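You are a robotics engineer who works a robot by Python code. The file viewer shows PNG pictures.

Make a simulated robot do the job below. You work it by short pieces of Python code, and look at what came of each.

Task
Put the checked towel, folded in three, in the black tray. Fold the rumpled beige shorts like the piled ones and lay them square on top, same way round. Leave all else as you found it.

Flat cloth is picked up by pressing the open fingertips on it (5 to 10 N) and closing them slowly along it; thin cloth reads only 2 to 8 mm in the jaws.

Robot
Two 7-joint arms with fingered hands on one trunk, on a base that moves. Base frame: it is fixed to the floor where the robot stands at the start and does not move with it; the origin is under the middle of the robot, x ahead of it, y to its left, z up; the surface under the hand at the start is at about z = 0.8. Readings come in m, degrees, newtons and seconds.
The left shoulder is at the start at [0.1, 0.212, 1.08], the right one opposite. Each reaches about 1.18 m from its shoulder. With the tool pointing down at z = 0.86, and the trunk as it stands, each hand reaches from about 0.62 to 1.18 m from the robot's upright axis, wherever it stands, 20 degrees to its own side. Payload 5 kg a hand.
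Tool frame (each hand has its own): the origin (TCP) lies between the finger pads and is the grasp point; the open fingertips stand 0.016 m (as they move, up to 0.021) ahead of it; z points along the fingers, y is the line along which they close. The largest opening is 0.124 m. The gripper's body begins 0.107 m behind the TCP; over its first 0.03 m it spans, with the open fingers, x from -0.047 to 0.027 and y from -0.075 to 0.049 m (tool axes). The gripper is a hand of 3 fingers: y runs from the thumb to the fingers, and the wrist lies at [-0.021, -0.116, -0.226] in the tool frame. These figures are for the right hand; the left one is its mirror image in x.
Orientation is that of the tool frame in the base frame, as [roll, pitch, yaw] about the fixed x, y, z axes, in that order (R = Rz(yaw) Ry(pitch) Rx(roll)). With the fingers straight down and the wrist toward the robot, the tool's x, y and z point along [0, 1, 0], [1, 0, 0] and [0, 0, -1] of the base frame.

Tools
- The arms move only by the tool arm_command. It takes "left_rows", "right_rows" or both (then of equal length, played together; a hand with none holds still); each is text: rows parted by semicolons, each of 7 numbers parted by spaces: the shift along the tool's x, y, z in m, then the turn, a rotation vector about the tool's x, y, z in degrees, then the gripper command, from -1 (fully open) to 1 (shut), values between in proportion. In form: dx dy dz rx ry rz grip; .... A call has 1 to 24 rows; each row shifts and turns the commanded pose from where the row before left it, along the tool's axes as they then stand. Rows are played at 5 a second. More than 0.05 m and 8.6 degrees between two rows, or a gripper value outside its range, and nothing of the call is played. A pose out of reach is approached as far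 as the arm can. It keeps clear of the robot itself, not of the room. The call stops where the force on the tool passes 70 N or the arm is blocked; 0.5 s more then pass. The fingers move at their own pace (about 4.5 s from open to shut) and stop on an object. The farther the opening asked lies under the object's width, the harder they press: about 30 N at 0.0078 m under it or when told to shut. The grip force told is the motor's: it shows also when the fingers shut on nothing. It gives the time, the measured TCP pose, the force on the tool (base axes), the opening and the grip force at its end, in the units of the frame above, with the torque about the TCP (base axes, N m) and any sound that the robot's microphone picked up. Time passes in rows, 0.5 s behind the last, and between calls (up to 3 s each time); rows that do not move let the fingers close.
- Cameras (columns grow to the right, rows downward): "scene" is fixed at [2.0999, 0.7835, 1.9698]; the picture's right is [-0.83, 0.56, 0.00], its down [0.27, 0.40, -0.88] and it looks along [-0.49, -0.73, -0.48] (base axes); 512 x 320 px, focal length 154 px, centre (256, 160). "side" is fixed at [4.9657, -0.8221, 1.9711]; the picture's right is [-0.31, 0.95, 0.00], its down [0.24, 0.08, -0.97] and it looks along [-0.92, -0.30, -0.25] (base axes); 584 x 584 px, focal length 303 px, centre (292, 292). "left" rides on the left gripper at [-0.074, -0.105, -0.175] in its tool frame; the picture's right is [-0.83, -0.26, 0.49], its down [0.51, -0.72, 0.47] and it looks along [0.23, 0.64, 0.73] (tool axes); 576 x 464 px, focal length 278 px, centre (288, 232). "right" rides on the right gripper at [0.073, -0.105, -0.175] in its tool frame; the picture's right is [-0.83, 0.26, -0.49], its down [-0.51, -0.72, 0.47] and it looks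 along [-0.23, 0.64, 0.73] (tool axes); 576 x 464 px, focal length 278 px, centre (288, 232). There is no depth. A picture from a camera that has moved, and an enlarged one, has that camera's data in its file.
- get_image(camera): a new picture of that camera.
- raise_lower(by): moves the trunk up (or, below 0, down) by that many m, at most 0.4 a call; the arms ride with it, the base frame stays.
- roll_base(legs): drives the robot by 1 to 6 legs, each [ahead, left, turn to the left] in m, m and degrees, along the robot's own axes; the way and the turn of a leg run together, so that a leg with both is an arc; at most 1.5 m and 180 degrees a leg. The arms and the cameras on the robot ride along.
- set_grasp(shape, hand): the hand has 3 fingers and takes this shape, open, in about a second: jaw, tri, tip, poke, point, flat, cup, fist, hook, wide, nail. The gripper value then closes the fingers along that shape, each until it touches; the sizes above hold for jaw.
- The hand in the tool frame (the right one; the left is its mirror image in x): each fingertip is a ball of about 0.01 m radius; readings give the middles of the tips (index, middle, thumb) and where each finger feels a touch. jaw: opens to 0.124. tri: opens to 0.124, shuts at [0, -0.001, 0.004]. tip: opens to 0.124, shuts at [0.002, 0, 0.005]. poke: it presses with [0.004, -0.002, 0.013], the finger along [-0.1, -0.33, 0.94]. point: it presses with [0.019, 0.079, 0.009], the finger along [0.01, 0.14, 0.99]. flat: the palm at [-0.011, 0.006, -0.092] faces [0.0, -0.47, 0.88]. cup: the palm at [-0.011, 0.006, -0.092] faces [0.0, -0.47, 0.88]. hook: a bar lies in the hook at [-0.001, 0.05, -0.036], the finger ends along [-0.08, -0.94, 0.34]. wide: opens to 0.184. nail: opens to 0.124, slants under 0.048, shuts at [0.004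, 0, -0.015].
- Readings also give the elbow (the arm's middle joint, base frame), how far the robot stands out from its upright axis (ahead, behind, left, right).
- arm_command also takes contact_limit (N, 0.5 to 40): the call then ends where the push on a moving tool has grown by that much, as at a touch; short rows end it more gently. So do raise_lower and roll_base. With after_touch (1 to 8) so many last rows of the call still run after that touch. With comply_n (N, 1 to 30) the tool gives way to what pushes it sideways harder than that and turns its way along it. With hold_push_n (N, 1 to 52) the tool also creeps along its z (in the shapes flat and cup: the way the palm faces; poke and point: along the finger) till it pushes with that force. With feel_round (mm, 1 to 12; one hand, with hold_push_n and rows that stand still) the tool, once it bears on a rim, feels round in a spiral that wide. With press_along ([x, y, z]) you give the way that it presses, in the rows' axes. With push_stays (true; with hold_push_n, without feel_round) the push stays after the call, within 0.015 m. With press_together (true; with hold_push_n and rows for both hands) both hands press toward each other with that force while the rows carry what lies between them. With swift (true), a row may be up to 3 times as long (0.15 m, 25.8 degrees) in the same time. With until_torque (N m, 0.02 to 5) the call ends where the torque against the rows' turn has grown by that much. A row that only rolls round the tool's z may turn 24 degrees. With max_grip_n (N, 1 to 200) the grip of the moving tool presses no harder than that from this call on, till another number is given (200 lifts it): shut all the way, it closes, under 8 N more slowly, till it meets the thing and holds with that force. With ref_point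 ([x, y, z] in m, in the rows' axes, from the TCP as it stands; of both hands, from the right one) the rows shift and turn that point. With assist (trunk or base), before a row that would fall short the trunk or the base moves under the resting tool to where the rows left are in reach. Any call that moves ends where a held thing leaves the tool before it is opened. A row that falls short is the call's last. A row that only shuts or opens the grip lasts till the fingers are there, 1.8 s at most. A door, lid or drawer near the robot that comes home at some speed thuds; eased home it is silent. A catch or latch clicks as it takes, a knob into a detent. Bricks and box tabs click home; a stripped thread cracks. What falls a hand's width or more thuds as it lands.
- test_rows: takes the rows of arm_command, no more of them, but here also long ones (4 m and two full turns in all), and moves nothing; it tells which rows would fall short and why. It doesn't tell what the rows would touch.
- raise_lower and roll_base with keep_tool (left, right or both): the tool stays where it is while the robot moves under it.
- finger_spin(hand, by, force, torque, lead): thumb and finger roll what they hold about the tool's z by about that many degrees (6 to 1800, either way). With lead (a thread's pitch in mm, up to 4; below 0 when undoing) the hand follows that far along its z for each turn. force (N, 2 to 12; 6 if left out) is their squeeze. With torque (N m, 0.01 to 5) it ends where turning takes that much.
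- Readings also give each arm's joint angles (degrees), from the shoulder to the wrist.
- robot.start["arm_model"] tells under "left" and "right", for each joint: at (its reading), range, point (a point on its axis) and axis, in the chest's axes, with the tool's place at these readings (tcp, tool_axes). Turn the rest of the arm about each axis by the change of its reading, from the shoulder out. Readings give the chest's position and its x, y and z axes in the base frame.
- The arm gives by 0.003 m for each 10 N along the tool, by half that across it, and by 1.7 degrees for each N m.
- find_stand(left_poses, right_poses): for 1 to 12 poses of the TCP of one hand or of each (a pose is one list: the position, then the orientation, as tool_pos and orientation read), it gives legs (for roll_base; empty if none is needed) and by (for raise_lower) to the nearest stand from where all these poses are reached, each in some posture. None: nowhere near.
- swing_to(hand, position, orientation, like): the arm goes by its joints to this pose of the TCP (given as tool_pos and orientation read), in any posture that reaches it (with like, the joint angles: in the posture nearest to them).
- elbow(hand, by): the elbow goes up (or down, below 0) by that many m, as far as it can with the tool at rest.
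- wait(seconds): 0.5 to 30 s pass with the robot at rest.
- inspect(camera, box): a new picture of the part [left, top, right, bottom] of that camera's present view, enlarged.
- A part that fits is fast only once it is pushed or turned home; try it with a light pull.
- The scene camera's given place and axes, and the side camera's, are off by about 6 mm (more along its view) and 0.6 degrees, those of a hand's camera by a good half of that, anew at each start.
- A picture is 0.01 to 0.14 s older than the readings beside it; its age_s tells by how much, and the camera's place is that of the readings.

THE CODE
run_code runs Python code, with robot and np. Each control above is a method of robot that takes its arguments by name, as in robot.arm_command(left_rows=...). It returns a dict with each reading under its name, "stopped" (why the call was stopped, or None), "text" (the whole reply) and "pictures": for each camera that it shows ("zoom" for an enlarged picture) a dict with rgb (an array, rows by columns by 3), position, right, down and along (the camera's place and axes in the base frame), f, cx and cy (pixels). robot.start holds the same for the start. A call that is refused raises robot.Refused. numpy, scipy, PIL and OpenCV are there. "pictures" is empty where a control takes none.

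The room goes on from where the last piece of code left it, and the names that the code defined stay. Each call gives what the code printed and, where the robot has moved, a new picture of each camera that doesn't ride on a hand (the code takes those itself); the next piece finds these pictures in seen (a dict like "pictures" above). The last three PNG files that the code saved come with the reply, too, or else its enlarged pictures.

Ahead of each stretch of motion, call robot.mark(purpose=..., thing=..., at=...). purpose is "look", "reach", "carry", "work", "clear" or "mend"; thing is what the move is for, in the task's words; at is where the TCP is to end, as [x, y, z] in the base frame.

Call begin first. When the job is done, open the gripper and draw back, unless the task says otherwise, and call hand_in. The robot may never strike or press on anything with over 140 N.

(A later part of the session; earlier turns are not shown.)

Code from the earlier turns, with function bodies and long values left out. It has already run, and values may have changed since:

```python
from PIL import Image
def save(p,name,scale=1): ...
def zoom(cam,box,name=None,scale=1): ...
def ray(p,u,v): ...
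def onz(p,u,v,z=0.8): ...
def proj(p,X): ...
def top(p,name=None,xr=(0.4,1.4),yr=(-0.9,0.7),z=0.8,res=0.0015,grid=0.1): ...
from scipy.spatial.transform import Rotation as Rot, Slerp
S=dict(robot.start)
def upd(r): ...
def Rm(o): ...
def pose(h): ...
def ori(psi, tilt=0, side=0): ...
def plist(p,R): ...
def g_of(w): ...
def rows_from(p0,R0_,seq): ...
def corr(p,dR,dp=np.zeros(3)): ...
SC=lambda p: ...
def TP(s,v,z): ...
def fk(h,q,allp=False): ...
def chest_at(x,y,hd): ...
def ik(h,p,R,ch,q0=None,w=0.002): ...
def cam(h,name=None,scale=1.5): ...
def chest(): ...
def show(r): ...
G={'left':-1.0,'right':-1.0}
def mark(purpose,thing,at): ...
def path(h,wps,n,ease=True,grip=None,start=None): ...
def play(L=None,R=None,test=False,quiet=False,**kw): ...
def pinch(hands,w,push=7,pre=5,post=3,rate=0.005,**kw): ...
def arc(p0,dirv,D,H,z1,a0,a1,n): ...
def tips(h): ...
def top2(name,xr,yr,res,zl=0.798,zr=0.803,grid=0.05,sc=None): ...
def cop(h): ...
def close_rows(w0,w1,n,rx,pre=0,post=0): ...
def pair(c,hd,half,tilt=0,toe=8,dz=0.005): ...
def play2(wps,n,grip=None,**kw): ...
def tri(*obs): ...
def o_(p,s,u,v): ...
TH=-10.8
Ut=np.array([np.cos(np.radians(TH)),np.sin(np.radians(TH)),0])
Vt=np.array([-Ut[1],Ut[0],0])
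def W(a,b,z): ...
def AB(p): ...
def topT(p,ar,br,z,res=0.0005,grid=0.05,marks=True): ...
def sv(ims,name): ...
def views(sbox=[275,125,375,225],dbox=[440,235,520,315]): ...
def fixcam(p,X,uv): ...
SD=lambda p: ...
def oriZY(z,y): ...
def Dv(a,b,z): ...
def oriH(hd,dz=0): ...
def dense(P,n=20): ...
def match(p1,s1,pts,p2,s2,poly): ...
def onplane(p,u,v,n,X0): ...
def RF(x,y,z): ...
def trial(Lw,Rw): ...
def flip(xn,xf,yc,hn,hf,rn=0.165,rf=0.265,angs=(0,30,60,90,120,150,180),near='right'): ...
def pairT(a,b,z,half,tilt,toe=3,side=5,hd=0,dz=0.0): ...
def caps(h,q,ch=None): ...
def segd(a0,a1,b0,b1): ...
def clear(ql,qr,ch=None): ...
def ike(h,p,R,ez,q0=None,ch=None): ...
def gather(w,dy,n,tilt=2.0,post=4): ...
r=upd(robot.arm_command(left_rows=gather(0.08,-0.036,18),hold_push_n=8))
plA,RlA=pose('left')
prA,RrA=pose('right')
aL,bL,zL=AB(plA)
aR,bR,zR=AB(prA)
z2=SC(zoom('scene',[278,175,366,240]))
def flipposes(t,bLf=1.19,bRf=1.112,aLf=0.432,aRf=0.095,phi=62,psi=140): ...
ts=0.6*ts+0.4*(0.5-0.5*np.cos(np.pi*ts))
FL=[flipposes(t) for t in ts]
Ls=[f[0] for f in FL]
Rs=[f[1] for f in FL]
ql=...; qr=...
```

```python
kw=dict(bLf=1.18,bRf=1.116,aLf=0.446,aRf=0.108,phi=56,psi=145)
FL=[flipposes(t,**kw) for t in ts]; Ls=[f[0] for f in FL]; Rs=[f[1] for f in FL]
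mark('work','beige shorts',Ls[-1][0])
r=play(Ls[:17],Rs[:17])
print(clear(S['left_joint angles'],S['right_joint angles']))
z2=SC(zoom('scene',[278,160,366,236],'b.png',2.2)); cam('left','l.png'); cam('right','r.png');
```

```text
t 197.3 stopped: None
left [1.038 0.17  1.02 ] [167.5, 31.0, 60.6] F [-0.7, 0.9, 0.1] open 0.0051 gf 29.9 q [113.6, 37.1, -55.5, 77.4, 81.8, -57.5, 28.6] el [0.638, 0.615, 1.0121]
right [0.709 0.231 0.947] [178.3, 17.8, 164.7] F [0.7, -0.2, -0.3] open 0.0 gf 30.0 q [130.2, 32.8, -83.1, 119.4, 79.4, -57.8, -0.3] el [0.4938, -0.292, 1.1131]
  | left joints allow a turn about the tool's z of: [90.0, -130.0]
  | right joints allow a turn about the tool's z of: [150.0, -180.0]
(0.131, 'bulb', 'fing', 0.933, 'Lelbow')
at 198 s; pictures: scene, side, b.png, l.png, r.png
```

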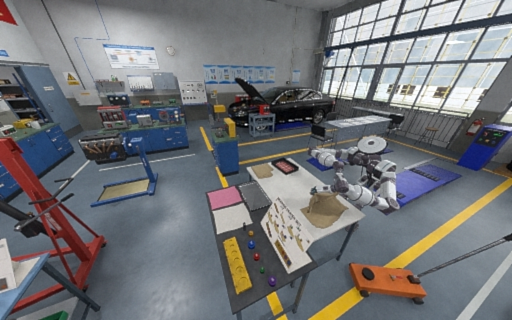

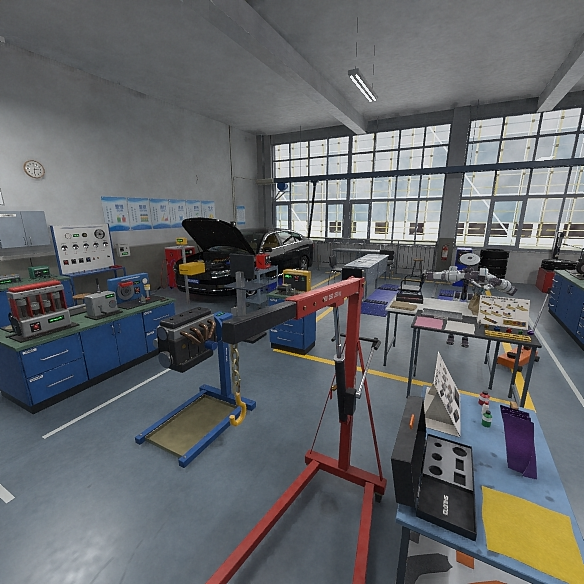

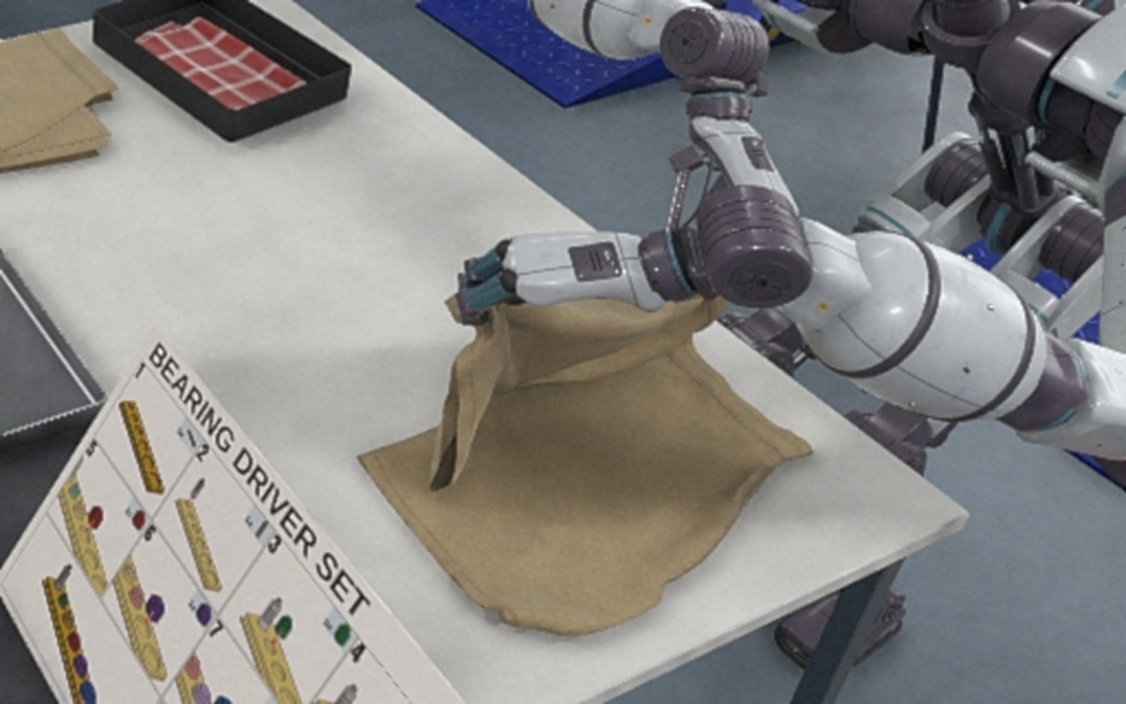

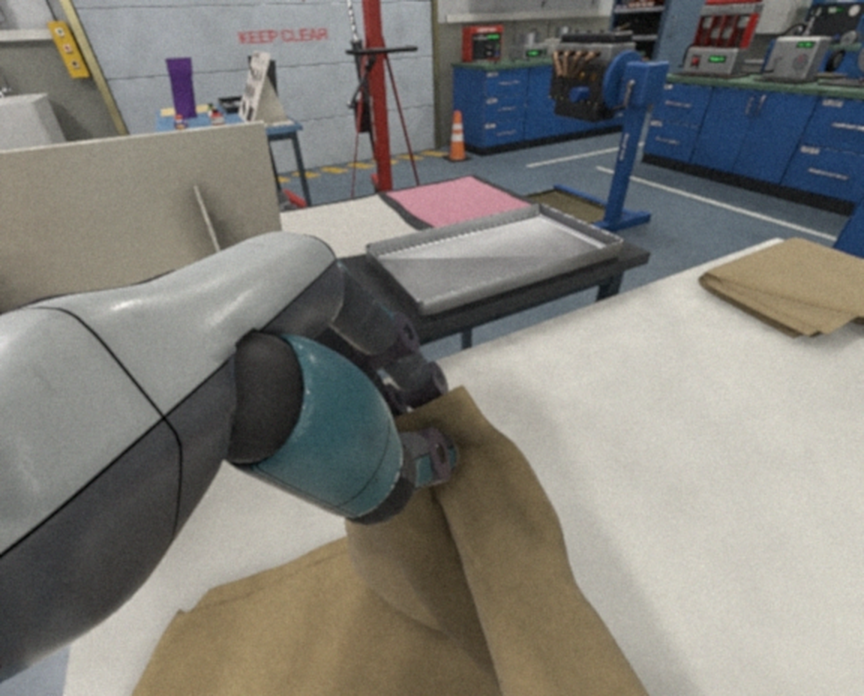

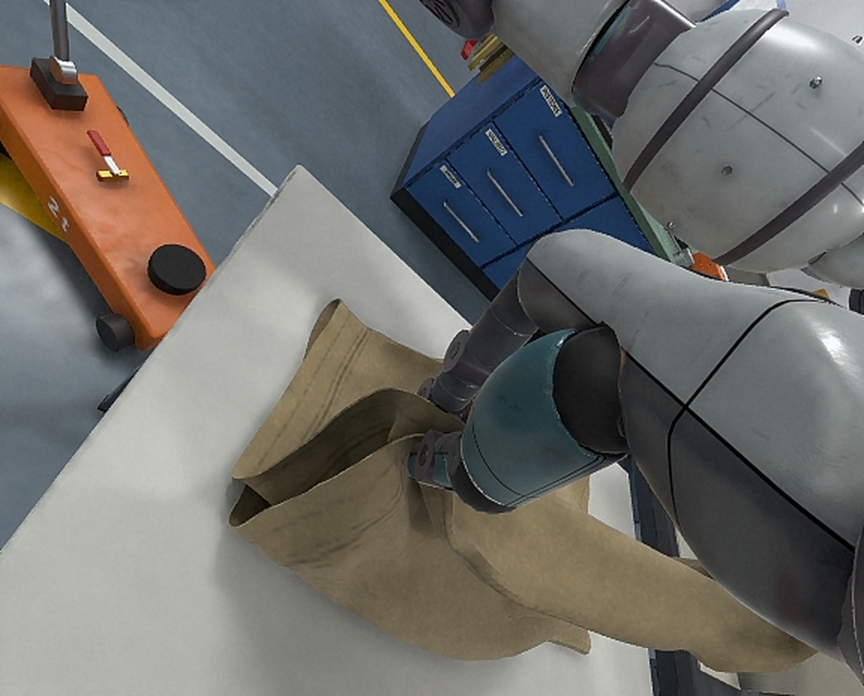

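```python
z3=SD(zoom('side',[455,290,495,330],'c.png',1.7)); z4=SC(zoom('scene',[300,188,340,222],'b.png',2.4)); La=cam('left'); zoom('left',[200,280,460,464],'a.png',1.8)
print(AB(pose('left')[0]),AB(pose('right')[0]))
for z in(0.81,0.83,0.85,0.87): print(z,AB(onz(z2,440/2.2,488/2.2,z)))
```

```text
[0.44  0.999 1.02 ] [0.105 0.997 0.947]
0.81 [0.486 1.036 0.81 ]
0.83 [0.501 1.049 0.83 ]
0.85 [0.516 1.062 0.85 ]
0.87 [0.532 1.076 0.87 ]
at 198 s; pictures: c.png, b.png, a.png
```

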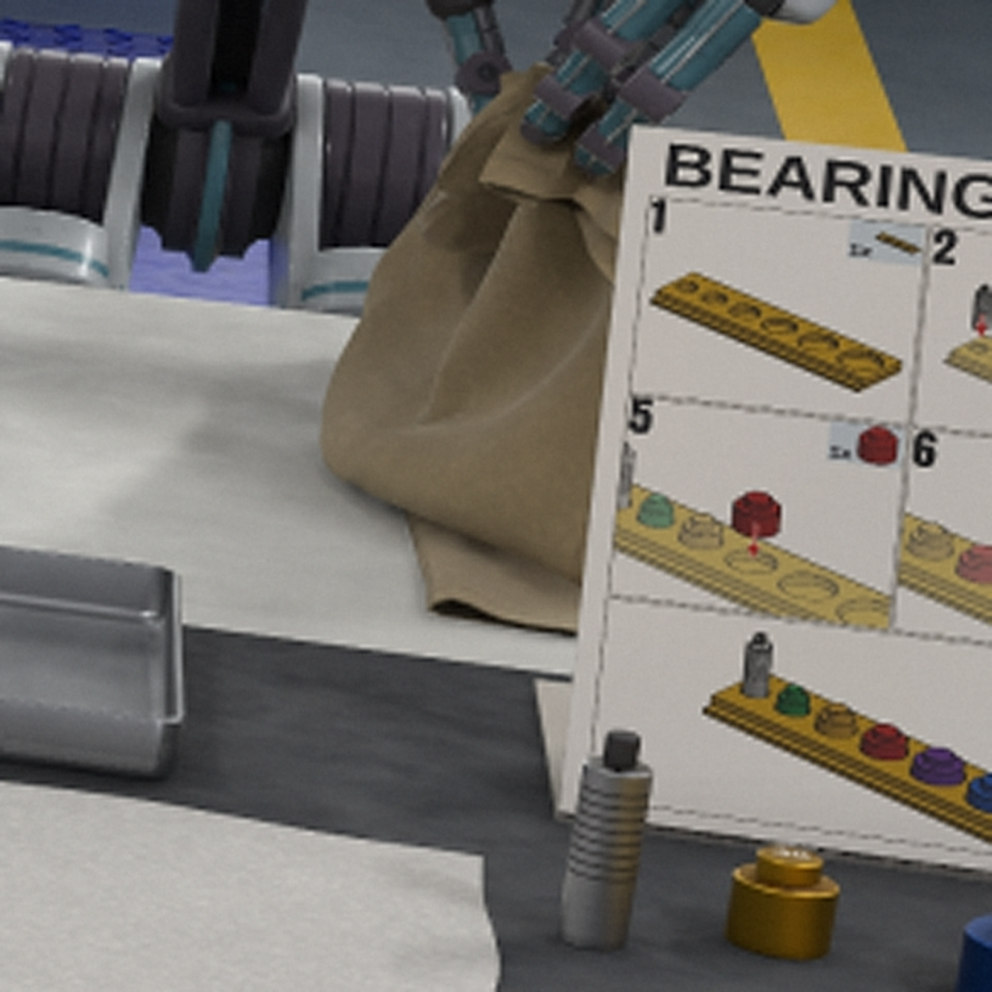

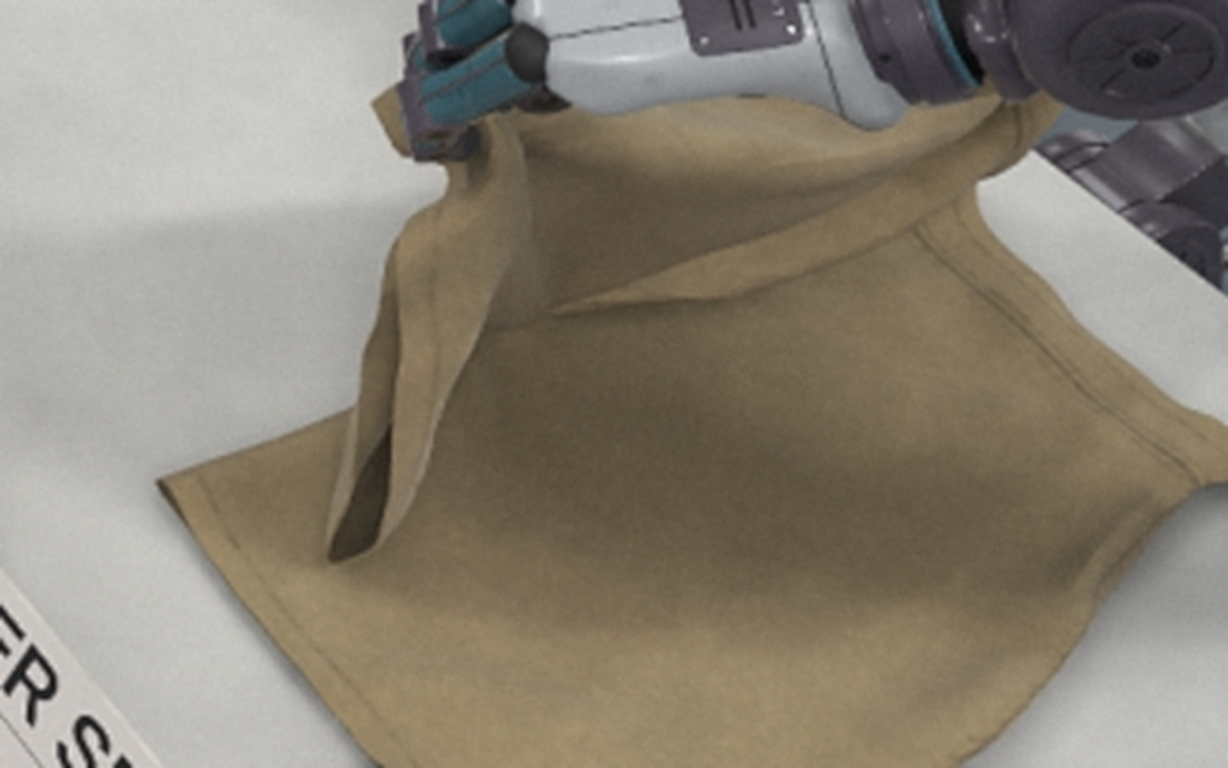

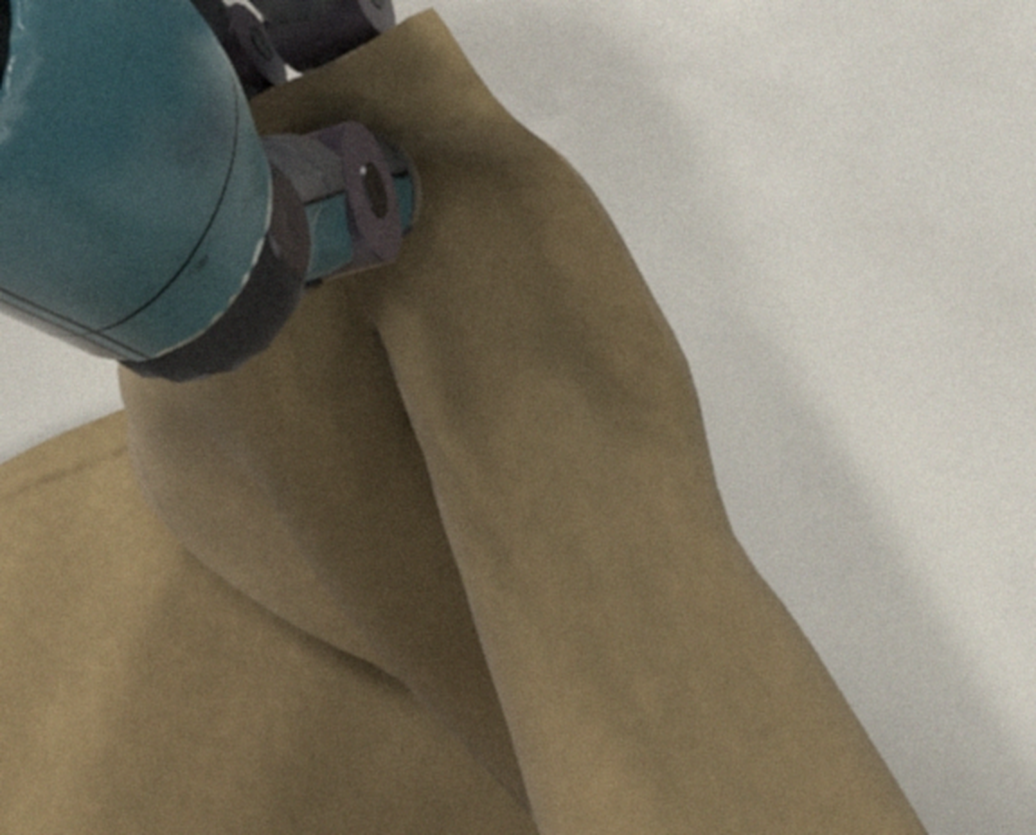

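```python
def RLphi(phi,yaw=0): return Rot.from_euler('z',yaw,degrees=True)*Rot.from_rotvec(-Ut*np.radians(phi))*RlA
ql=None
for (a,b,z),phi,yaw in(((0.45,0.975,1.03),60,-5),((0.455,0.965,1.025),85,-10),((0.455,1.07,0.99),85,-12),((0.45,1.14,0.93),80,-14),((0.448,1.18,0.86),72,-14)):
    ql,e1,er,mg,el=ik('left',W(a,b,z),RLphi(phi,yaw),chest(),ql); print(round(e1,3),ql.round(0),el,clear(ql,S['right_joint angles']))
Ls1=path('left',[(W(0.45,0.975,1.03),RLphi(60,-5)),(W(0.455,0.962,1.027),RLphi(85,-10))],12)
Ls2=path('left',[(W(0.455,1.07,0.99),RLphi(85,-12)),(W(0.45,1.14,0.93),RLphi(80,-14)),(W(0.448,1.18,0.86),RLphi(72,-14))],12,start=Ls1[-1][:2])
t=play(Ls1+Ls2,None,test=True)
```

```text
0.0 [ 97.  26. -27.  71.  90. -57.  18.] [0.627 0.546 0.895] (0.114, 'bulb', 'fing', 0.815, 'Lelbow')
0.0 [ 90.  14. -10.  63. 101. -60.   9.] [0.61  0.465 0.833] (0.083, 'bulb', 'fing', 0.753, 'Lelbow')
0.0 [ 91.  17.  -2.  53. 104. -72.   2.] [0.615 0.493 0.847] (0.137, 'bulb', 'fing', 0.767, 'Lelbow')
0.0 [ 94.  21.  -2.  40. 104. -80. -10.] [0.624 0.521 0.874] (0.18, 'bulb', 'fing', 0.794, 'Lelbow')
0.0 [ 97.  23.  -4.  29. 101. -84. -22.] [0.632 0.534 0.898] (0.184, 'elbow', 'fing', 0.798, 'Lbulb')
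every row is in reach
at 198 s; pictures: scene, side
```

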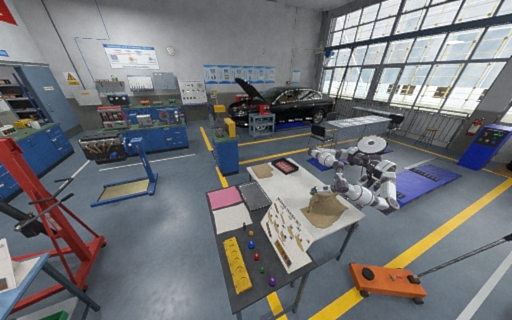

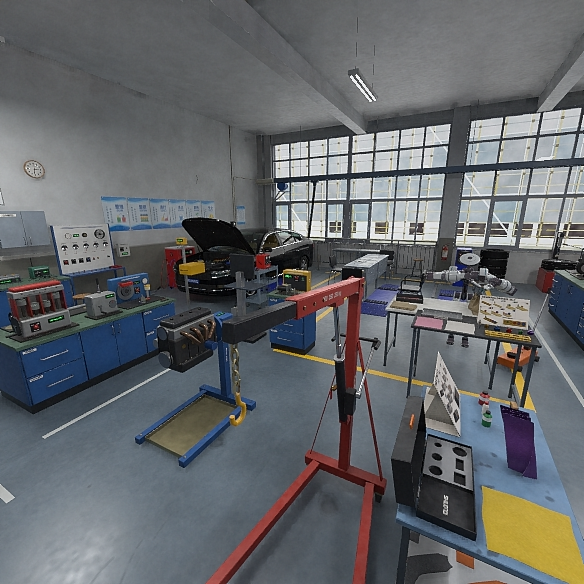

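```python
for pos,phi in(((0.455,0.962,1.027),85),((0.455,1.07,0.99),85),((0.45,1.14,0.93),80),((0.448,1.18,0.86),70)):
  for yaw in(0,-12,-25):
    s=''
    for ez in(0.95,1.02):
        ql,e1=ike('left',W(*pos),RLphi(phi,yaw),ez); el=caps('left',ql)['elbow'][0]
        s+=' | %.3f %s el %s'%(e1,ql.round(0),AB(el).round(2))
    print(pos,yaw,s)
```

```text
(0.455, 0.962, 1.027) 0  | 0.000 [105.  39. -63.  74. 161. -22. -14.] el [-0.06  1.37  0.95] | 0.000 [105.  39. -65.  74. 164. -22. -16.] el [-0.06  1.37  0.96]
(0.455, 0.962, 1.027) -12  | 0.000 [106.  33. -59.  61. 158. -42. -12.] el [-0.03  1.33  0.95] | 0.000 [108.  34. -65.  61. 164. -41. -16.] el [-0.03  1.34  0.96]
(0.455, 0.962, 1.027) -25  | 0.000 [106.  22. -45.  41. 143. -68.  -9.] el [0.   1.25 0.95] | 0.000 [112.  26. -65.  41. 164. -64. -16.] el [0.01 1.27 0.99]
(0.455, 1.07, 0.99) 0  | 0.000 [100.  43. -59.  68. 164. -33. -18.] el [-0.09  1.4   0.94] | 0.000 [100.  43. -59.  68. 164. -33. -18.] el [-0.09  1.4   0.94]
(0.455, 1.07, 0.99) -12  | 0.000 [105.  37. -60.  53. 163. -53. -18.] el [-0.05  1.36  0.95] | 0.000 [105.  37. -61.  53. 164. -53. -18.] el [-0.05  1.36  0.95]
(0.455, 1.07, 0.99) -25  | 0.000 [105.  18. -17.  26. 119. -85. -11.] el [0.01 1.24 0.95] | 0.000 [112.  26. -64.  26. 164. -79. -20.] el [0.   1.27 0.99]
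(0.45, 1.14, 0.93) 0  | 0.000 [ 99.  46. -60.  61. 164. -41. -23.] el [-0.11  1.42  0.93] | 0.000 [ 99.  46. -60.  61. 164. -41. -23.] el [-0.11  1.42  0.93]
(0.45, 1.14, 0.93) -12  | 0.000 [105.  38. -63.  44. 164. -62. -24.] el [-0.06  1.37  0.95] | 0.000 [105.  38. -63.  44. 164. -62. -24.] el [-0.06  1.37  0.95]
(0.45, 1.14, 0.93) -25  | 0.010 [111.  21. -27.   9. 124. -92. -25.] el [0.02 1.25 0.99] | 0.010 [112.  21. -29.   9. 126. -92. -25.] el [0.02 1.25 0.99]
(0.448, 1.18, 0.86) 0  | 0.000 [101.  47. -68.  56. 164. -45. -30.] el [-0.11  1.42  0.94] | 0.000 [101.  47. -68.  56. 164. -45. -30.] el [-0.11  1.42  0.94]
(0.448, 1.18, 0.86) -12  | 0.000 [105.  37. -66.  36. 159. -67. -31.] el [-0.05  1.36  0.95] | 0.000 [107.  38. -71.  35. 164. -67. -32.] el [-0.05  1.36  0.96]
(0.448, 1.18, 0.86) -25  | 0.023 [111.  24. -53.   9. 142. -90. -35.] el [0.01 1.27 0.98] | 0.023 [111.  24. -55.   9. 143. -90. -35.] el [0.01 1.27 0.98]
at 198 s; pictures: none, as the robot has not moved
```

```python
def lowest():
    out=[]
    for h in('left','right'):
        for k,c in caps(h,S[h+'_joint angles']).items():
            if k in('fing','thumb'): continue
            P=np.array([AB(p) for p in np.linspace(c[0],c[1],10)])
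            dx=np.maximum(0,np.maximum(-P[:,0],P[:,0]-0.745)); dy=np.maximum(0,np.maximum(-P[:,1],P[:,1]-1.28)); dz=np.maximum(0,P[:,2]-0.8)
            out.append((round(float(np.min(np.sqrt(dx**2+dy**2+dz**2))-c[2]),3),h,k))
    return sorted(out)[:2]
r=play(path('left',[(W(0.45,0.975,1.03),RLphi(58,-2))],6),None); print(lowest(),AB(np.array(S['left_elbow'])))
if S['left_elbow'][2]>0.93:
    r=play(path('left',[(W(0.455,0.96,1.03),RLphi(80,-4))],6),None); print(lowest(),AB(np.array(S['left_elbow'])))
print(clear(S['left_joint angles'],S['right_joint angles']))
z3=SD(zoom('side',[455,290,495,330],'c.png',1.7)); z4=SC(zoom('scene',[295,185,345,225],'b.png',2.4))
```

```text
t 199.4 stopped: None
left [1.043 0.144 1.03 ] [152.6, 54.7, 48.1] F [-1.5, 1.3, 0.1] open 0.0037 gf 30.1 q [103.0, 34.5, -44.6, 74.2, 98.4, -45.7, 22.0] el [0.6271, 0.602, 0.9419]
right [0.71  0.231 0.947] [178.3, 17.8, 164.7] F [1.3, -0.4, -0.2] open 0.0 gf 30.0 q [130.2, 32.8, -83.1, 119.3, 79.4, -57.8, -0.3] el [0.4938, -0.292, 1.1131]
  | left joints allow a turn about the tool's z of: [80.0, -130.0]
[(0.083, 'left', 'elbow'), (0.098, 'left', 'upper')] [-0.045  1.346  0.942]
t 201.1 stopped: None
left [1.046 0.129 1.03 ] [119.4, 71.2, 16.1] F [-2.2, 1.4, -0.1] open 0.0037 gf 30.2 q [93.6, 27.8, -33.0, 70.4, 113.2, -41.2, 12.6] el [0.6131, 0.5591, 0.8719]
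right [0.71  0.231 0.947] [178.3, 17.9, 164.7] F [2.1, -0.7, -0.1] open 0.0 gf 29.8 q [130.2, 32.8, -83.1, 119.3, 79.4, -57.8, -0.4] el [0.4938, -0.292, 1.1131]
  | left joints allow a turn about the tool's z of: [70.0, -130.0]
[(0.011, 'left', 'elbow'), (0.026, 'left', 'upper')] [-0.051  1.302  0.872]
(0.113, 'bulb', 'fing', 0.792, 'Lelbow')
at 201 s; pictures: scene, side, c.png, b.png
```

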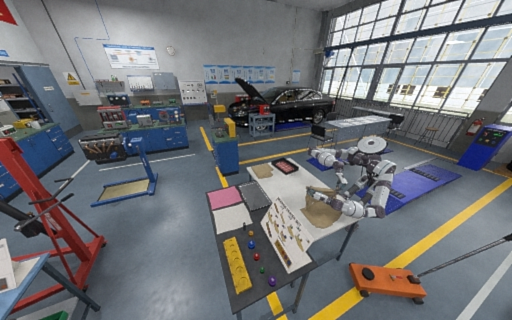

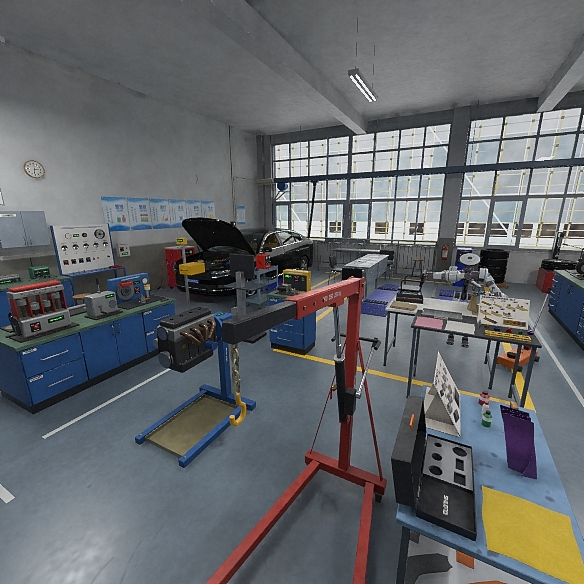

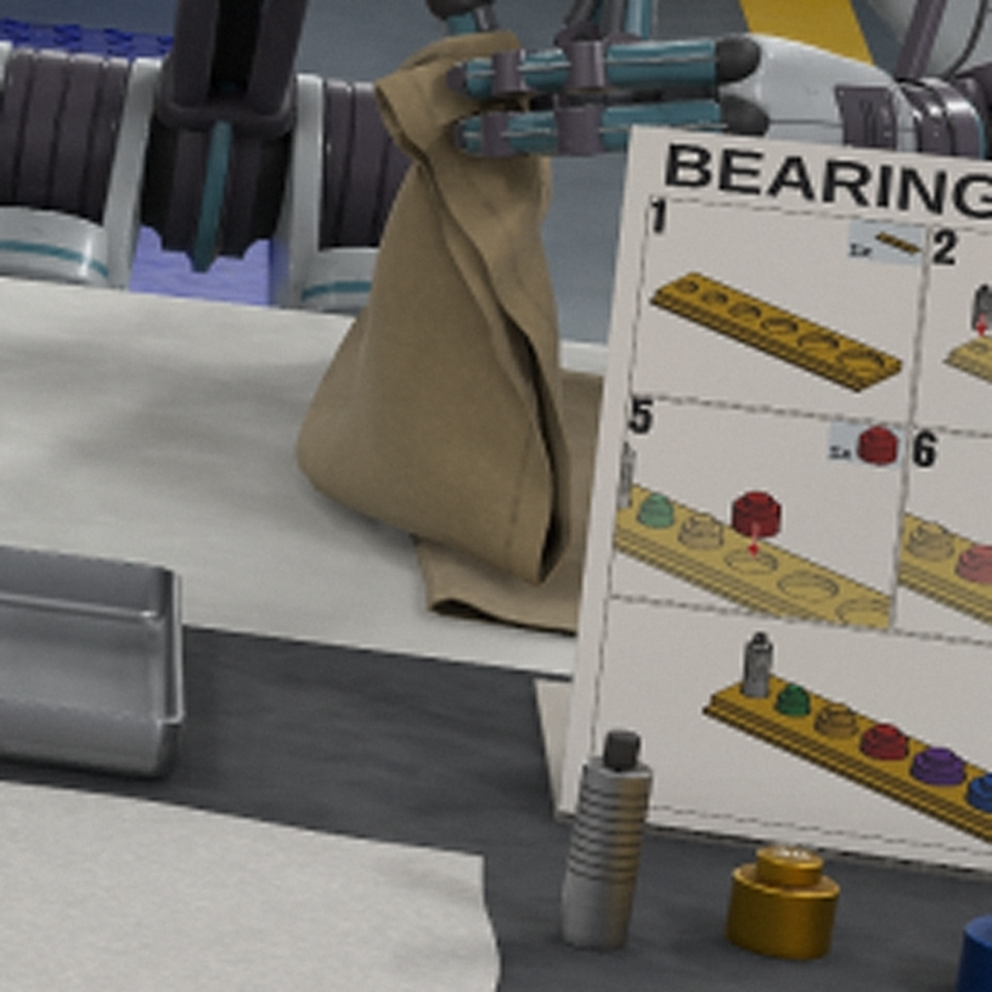

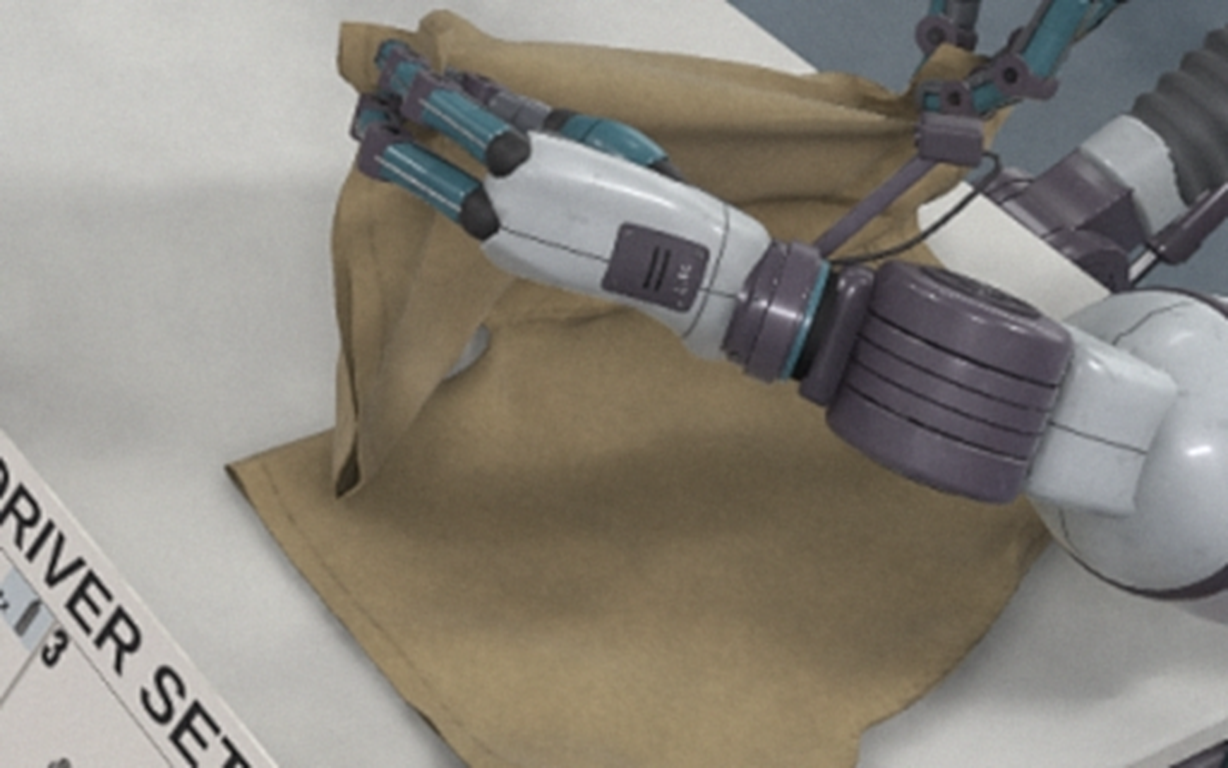

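```python
X,e=tri(o_(z3,1.7,543,582),o_(z4,2.4,342,495)); print(AB(X),e)
X2,e=tri(o_(z3,1.7,430,607),o_(z4,2.4,226,467)); print('lower leg inner corner',AB(X2),e)
r=upd(robot.elbow(hand='left',by=0.08)); show(r); print(lowest(),AB(np.array(S['left_elbow'])))
```

```text
[0.504 1.014 0.82 ] 0.0010854679279816482
lower leg inner corner [0.54  0.968 0.81 ] 0.0008939031911454502
t 202.9 stopped: None
left [1.046 0.128 1.03 ] [119.6, 71.3, 16.2] F [-2.2, 1.5, 0.2] open 0.0037 gf 29.5 q [104.4, 36.7, -58.1, 70.3, 143.8, -30.4, -2.0] el [0.623, 0.614, 0.9482]
right [0.71  0.231 0.947] [178.3, 17.9, 164.7] F [2.2, -0.8, -0.1] open 0.0 gf 30.3 q [130.2, 32.8, -83.1, 119.3, 79.4, -57.8, -0.4] el [0.4938, -0.292, 1.1131]
[(0.087, 'left', 'bulb'), (0.094, 'left', 'elbow')] [-0.051  1.357  0.948]
at 203 s; pictures: scene, side
```

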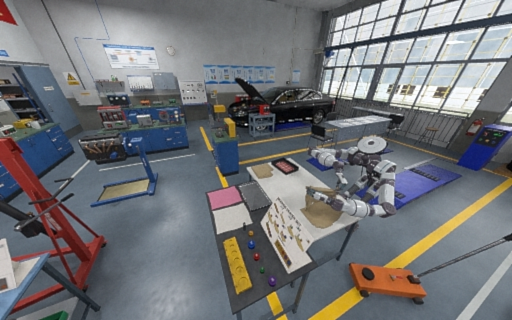

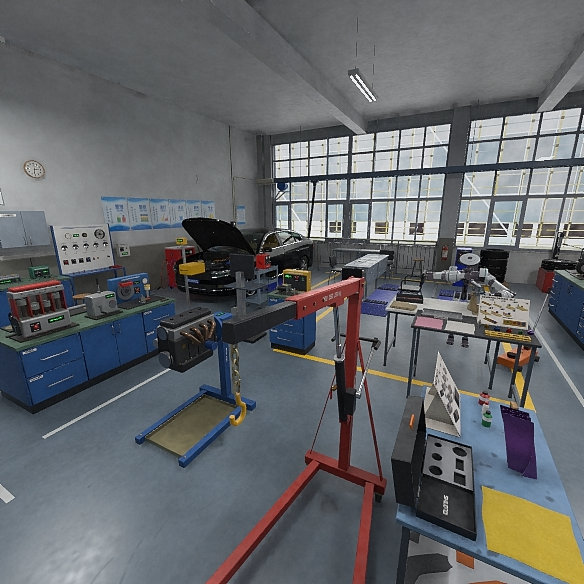

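```python
Rr_=pose('right')[1]
Ls=path('left',[(W(0.458,0.905,1.032),RLphi(78,-3)),(W(0.46,0.895,1.016),RLphi(78,-3))],8)
Rs=path('right',[(W(0.118,0.965,0.95),Rr_)],8)
r=play(Ls,Rs); print(lowest(),clear(S['left_joint angles'],S['right_joint angles']))
z3=SD(zoom('side',[455,290,495,330],'c.png',1.7)); z4=SC(zoom('scene',[295,185,345,225],'b.png',2.4))
```

```text
t 206.1 stopped: None
left [1.038 0.062 1.018] [123.2, 70.1, 20.6] F [-1.1, 1.3, 0.3] open 0.0037 gf 30.1 q [104.6, 32.4, -59.3, 71.4, 135.9, -25.0, 3.1] el [0.635, 0.5798, 0.9389]
right [0.715 0.196 0.95 ] [178.3, 17.8, 164.7] F [1.2, -0.4, -0.2] open 0.0 gf 29.8 q [130.4, 36.8, -82.8, 119.5, 82.5, -57.3, -4.7] el [0.473, -0.317, 1.111]
  | left joints allow a turn about the tool's z of: [70.0, -130.0]
  | right joints allow a turn about the tool's z of: [150.0, -180.0]
[(0.071, 'left', 'elbow'), (0.078, 'left', 'bulb')] (0.116, 'bulb', 'fing', 0.86, 'Lelbow')
at 206 s; pictures: scene, side, c.png, b.png
```

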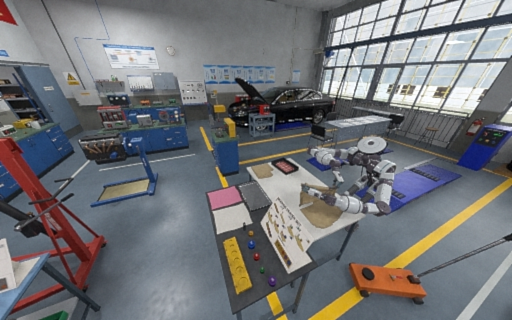

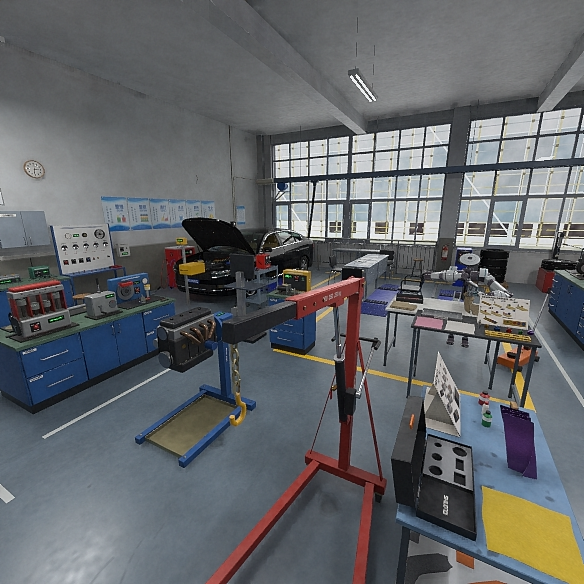

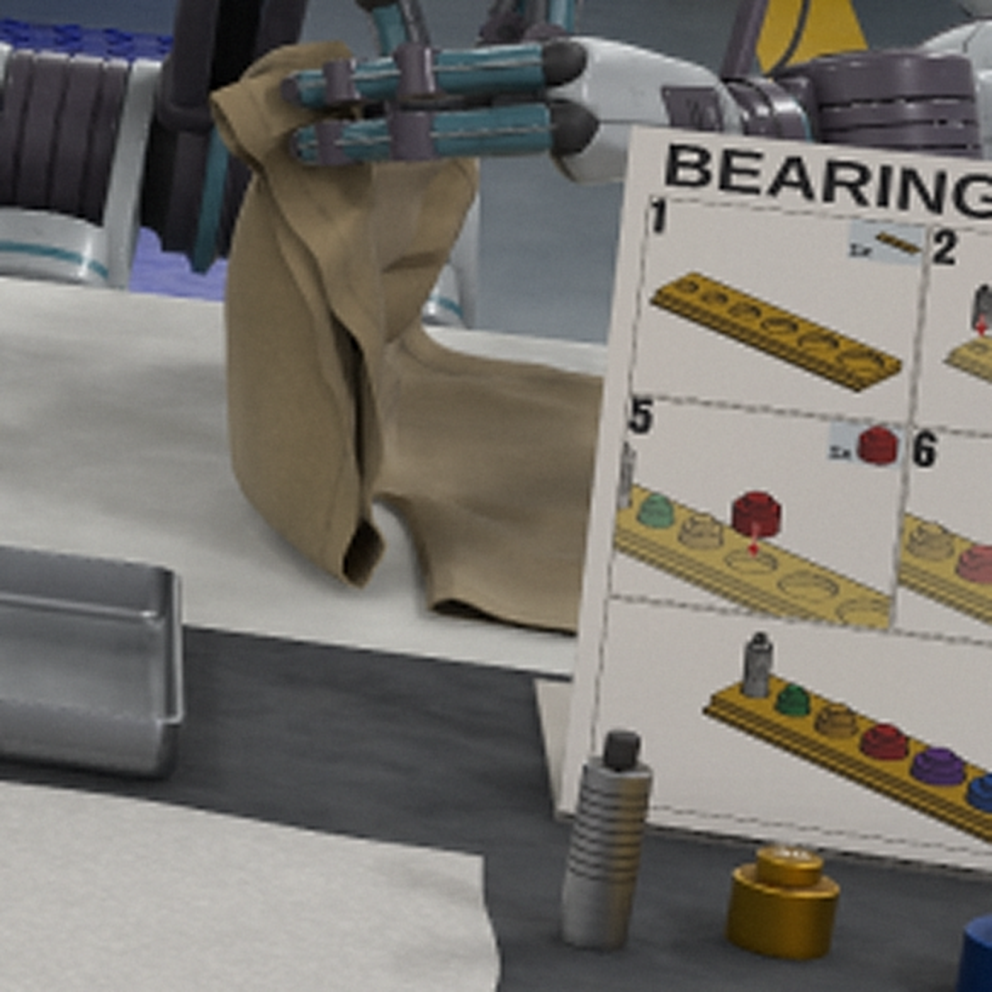

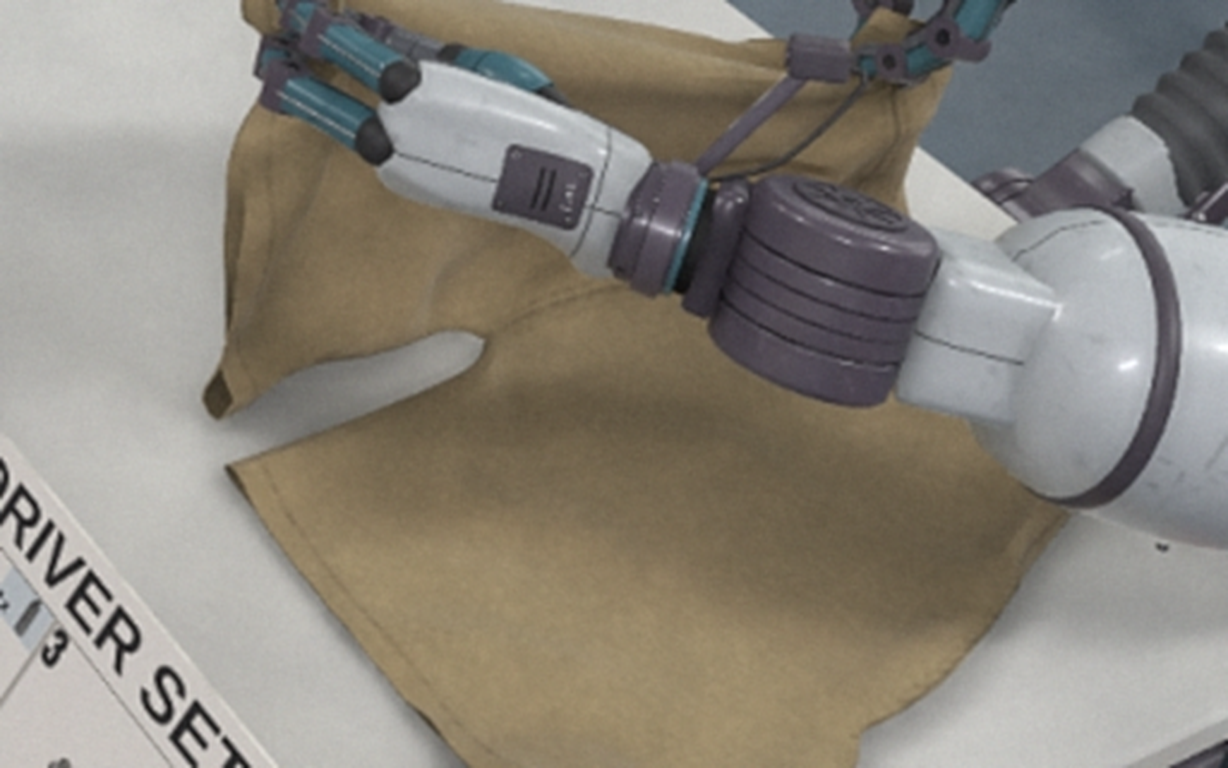

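```python
print(pose('left'),pose('right'))
```

```text
(array([1.038, 0.062, 1.018]), Rotation.from_matrix(array([[ 0.319,  0.929, -0.188],
                            [ 0.12 , -0.236, -0.964],
                            [-0.94 ,  0.285, -0.186]]))) (array([0.715, 0.196, 0.95 ]), Rotation.from_matrix(array([[-0.918,  0.255,  0.303],
                            [ 0.251,  0.967, -0.052],
                            [-0.306,  0.028, -0.952]])))
at 206 s; pictures: none, as the robot has not moved
```

```python
z1=zoom('scene',[278,165,366,240],'z1.png')
pl=cam('left'); pr=cam('right')
Image.fromarray(np.hstack([pl['rgb'],pr['rgb']]).astype(np.uint8)).resize((1728,696),Image.LANCZOS).save('h.png')
z2=zoom('side',[445,275,505,335],'z2.png')
print(S['left_joint angles'],S['right_joint angles'],lowest(), AB(pose('left')[0]),AB(pose('right')[0]))
print(RlA.as_matrix(), RlA.as_euler('xyz',degrees=True))
```

```text
[104.6, 32.4, -59.3, 71.4, 135.9, -25.0, 3.1] [130.4, 36.8, -82.8, 119.5, 82.5, -57.3, -4.7] [(0.071, 'left', 'elbow'), (0.078, 'left', 'bulb')] [0.46  0.893 1.018] [0.117 0.964 0.95 ]
[[ 0.454  0.89   0.045]
 [ 0.891 -0.453 -0.027]
 [-0.003  0.052 -0.999]] [177.    0.2  63. ]
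at 206 s; pictures: z1.png, h.png, z2.png
```

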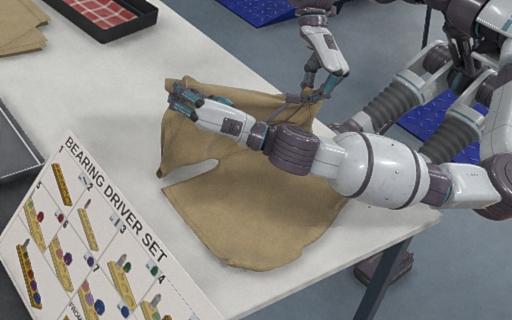

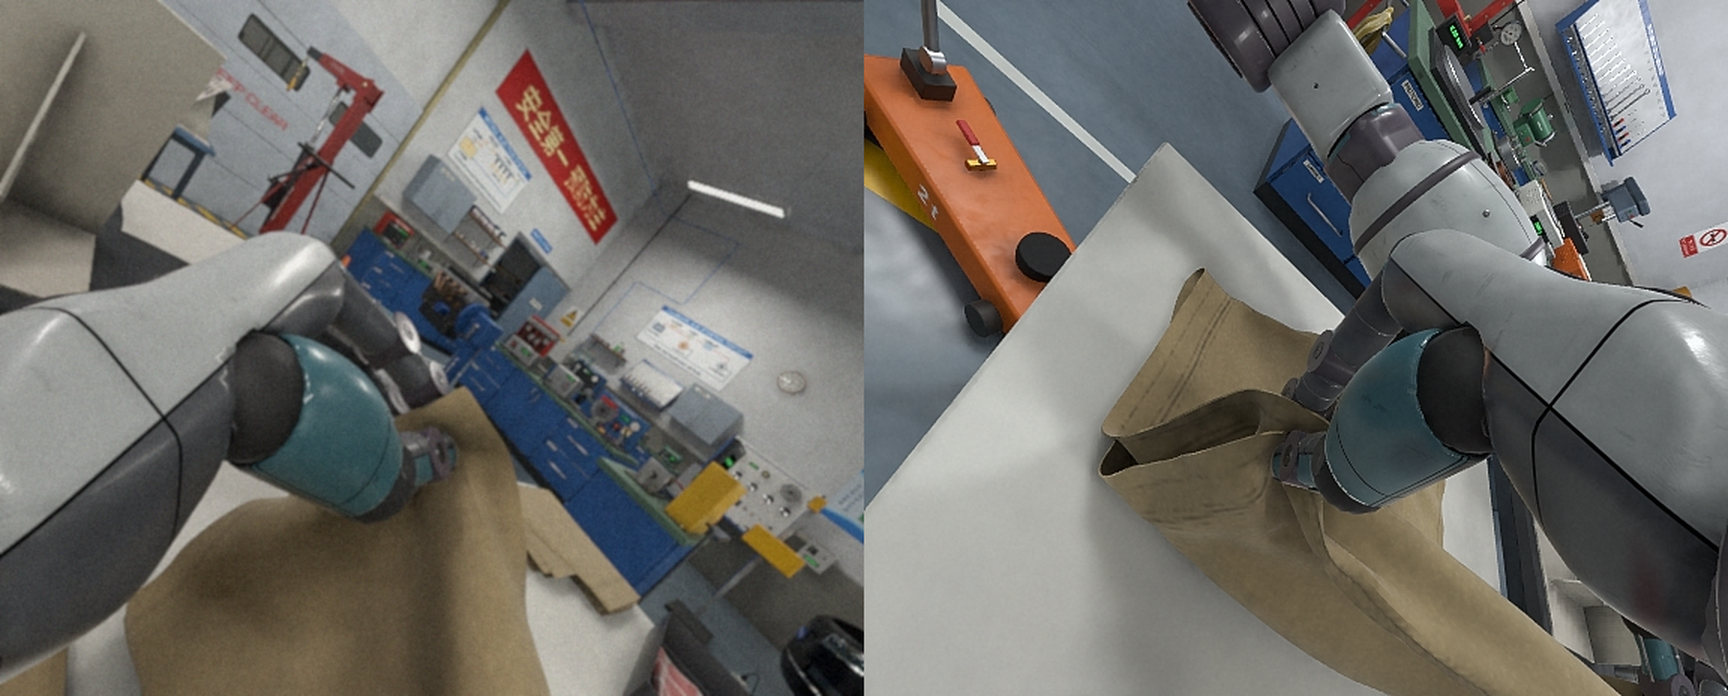

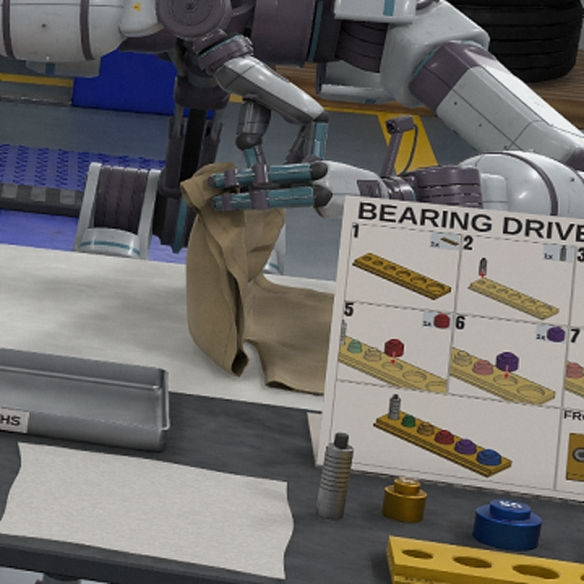

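```python
def RR(psi,dip=14): return Rot.from_rotvec(-Vt*np.radians(dip))*ori(TH+psi,0)
wl=[(W(.458,.99,1.022),RLphi(76,-4)),(W(.454,1.075,.985),RLphi(72,-6))]
wr=[(W(.116,1.005,.945),RR(103,18)),(W(.113,1.055,.92),RR(120,17))]
wl2=[(W(.449,1.145,.915),RLphi(68,-8)),(W(.446,1.18,.86),RLphi(64,-9))]
wr2=[(W(.110,1.095,.88),RR(136,15)),(W(.108,1.116,.85),RR(145,14))]
Ls=path('left',wl+wl2,22,grip=1); Rs=path('right',wr+wr2,22,grip=1)
print([round(float(np.linalg.norm(l[0]-r[0])),3) for l,r in zip(Ls,Rs)])
t=play(Ls,Rs,test=True)
```

```text
[0.355, 0.354, 0.354, 0.353, 0.352, 0.351, 0.351, 0.351, 0.35, 0.349, 0.348, 0.347, 0.346, 0.345, 0.345, 0.344, 0.344, 0.344, 0.344, 0.344, 0.344, 0.344]
every row is in reach
at 206 s; pictures: scene, side
```

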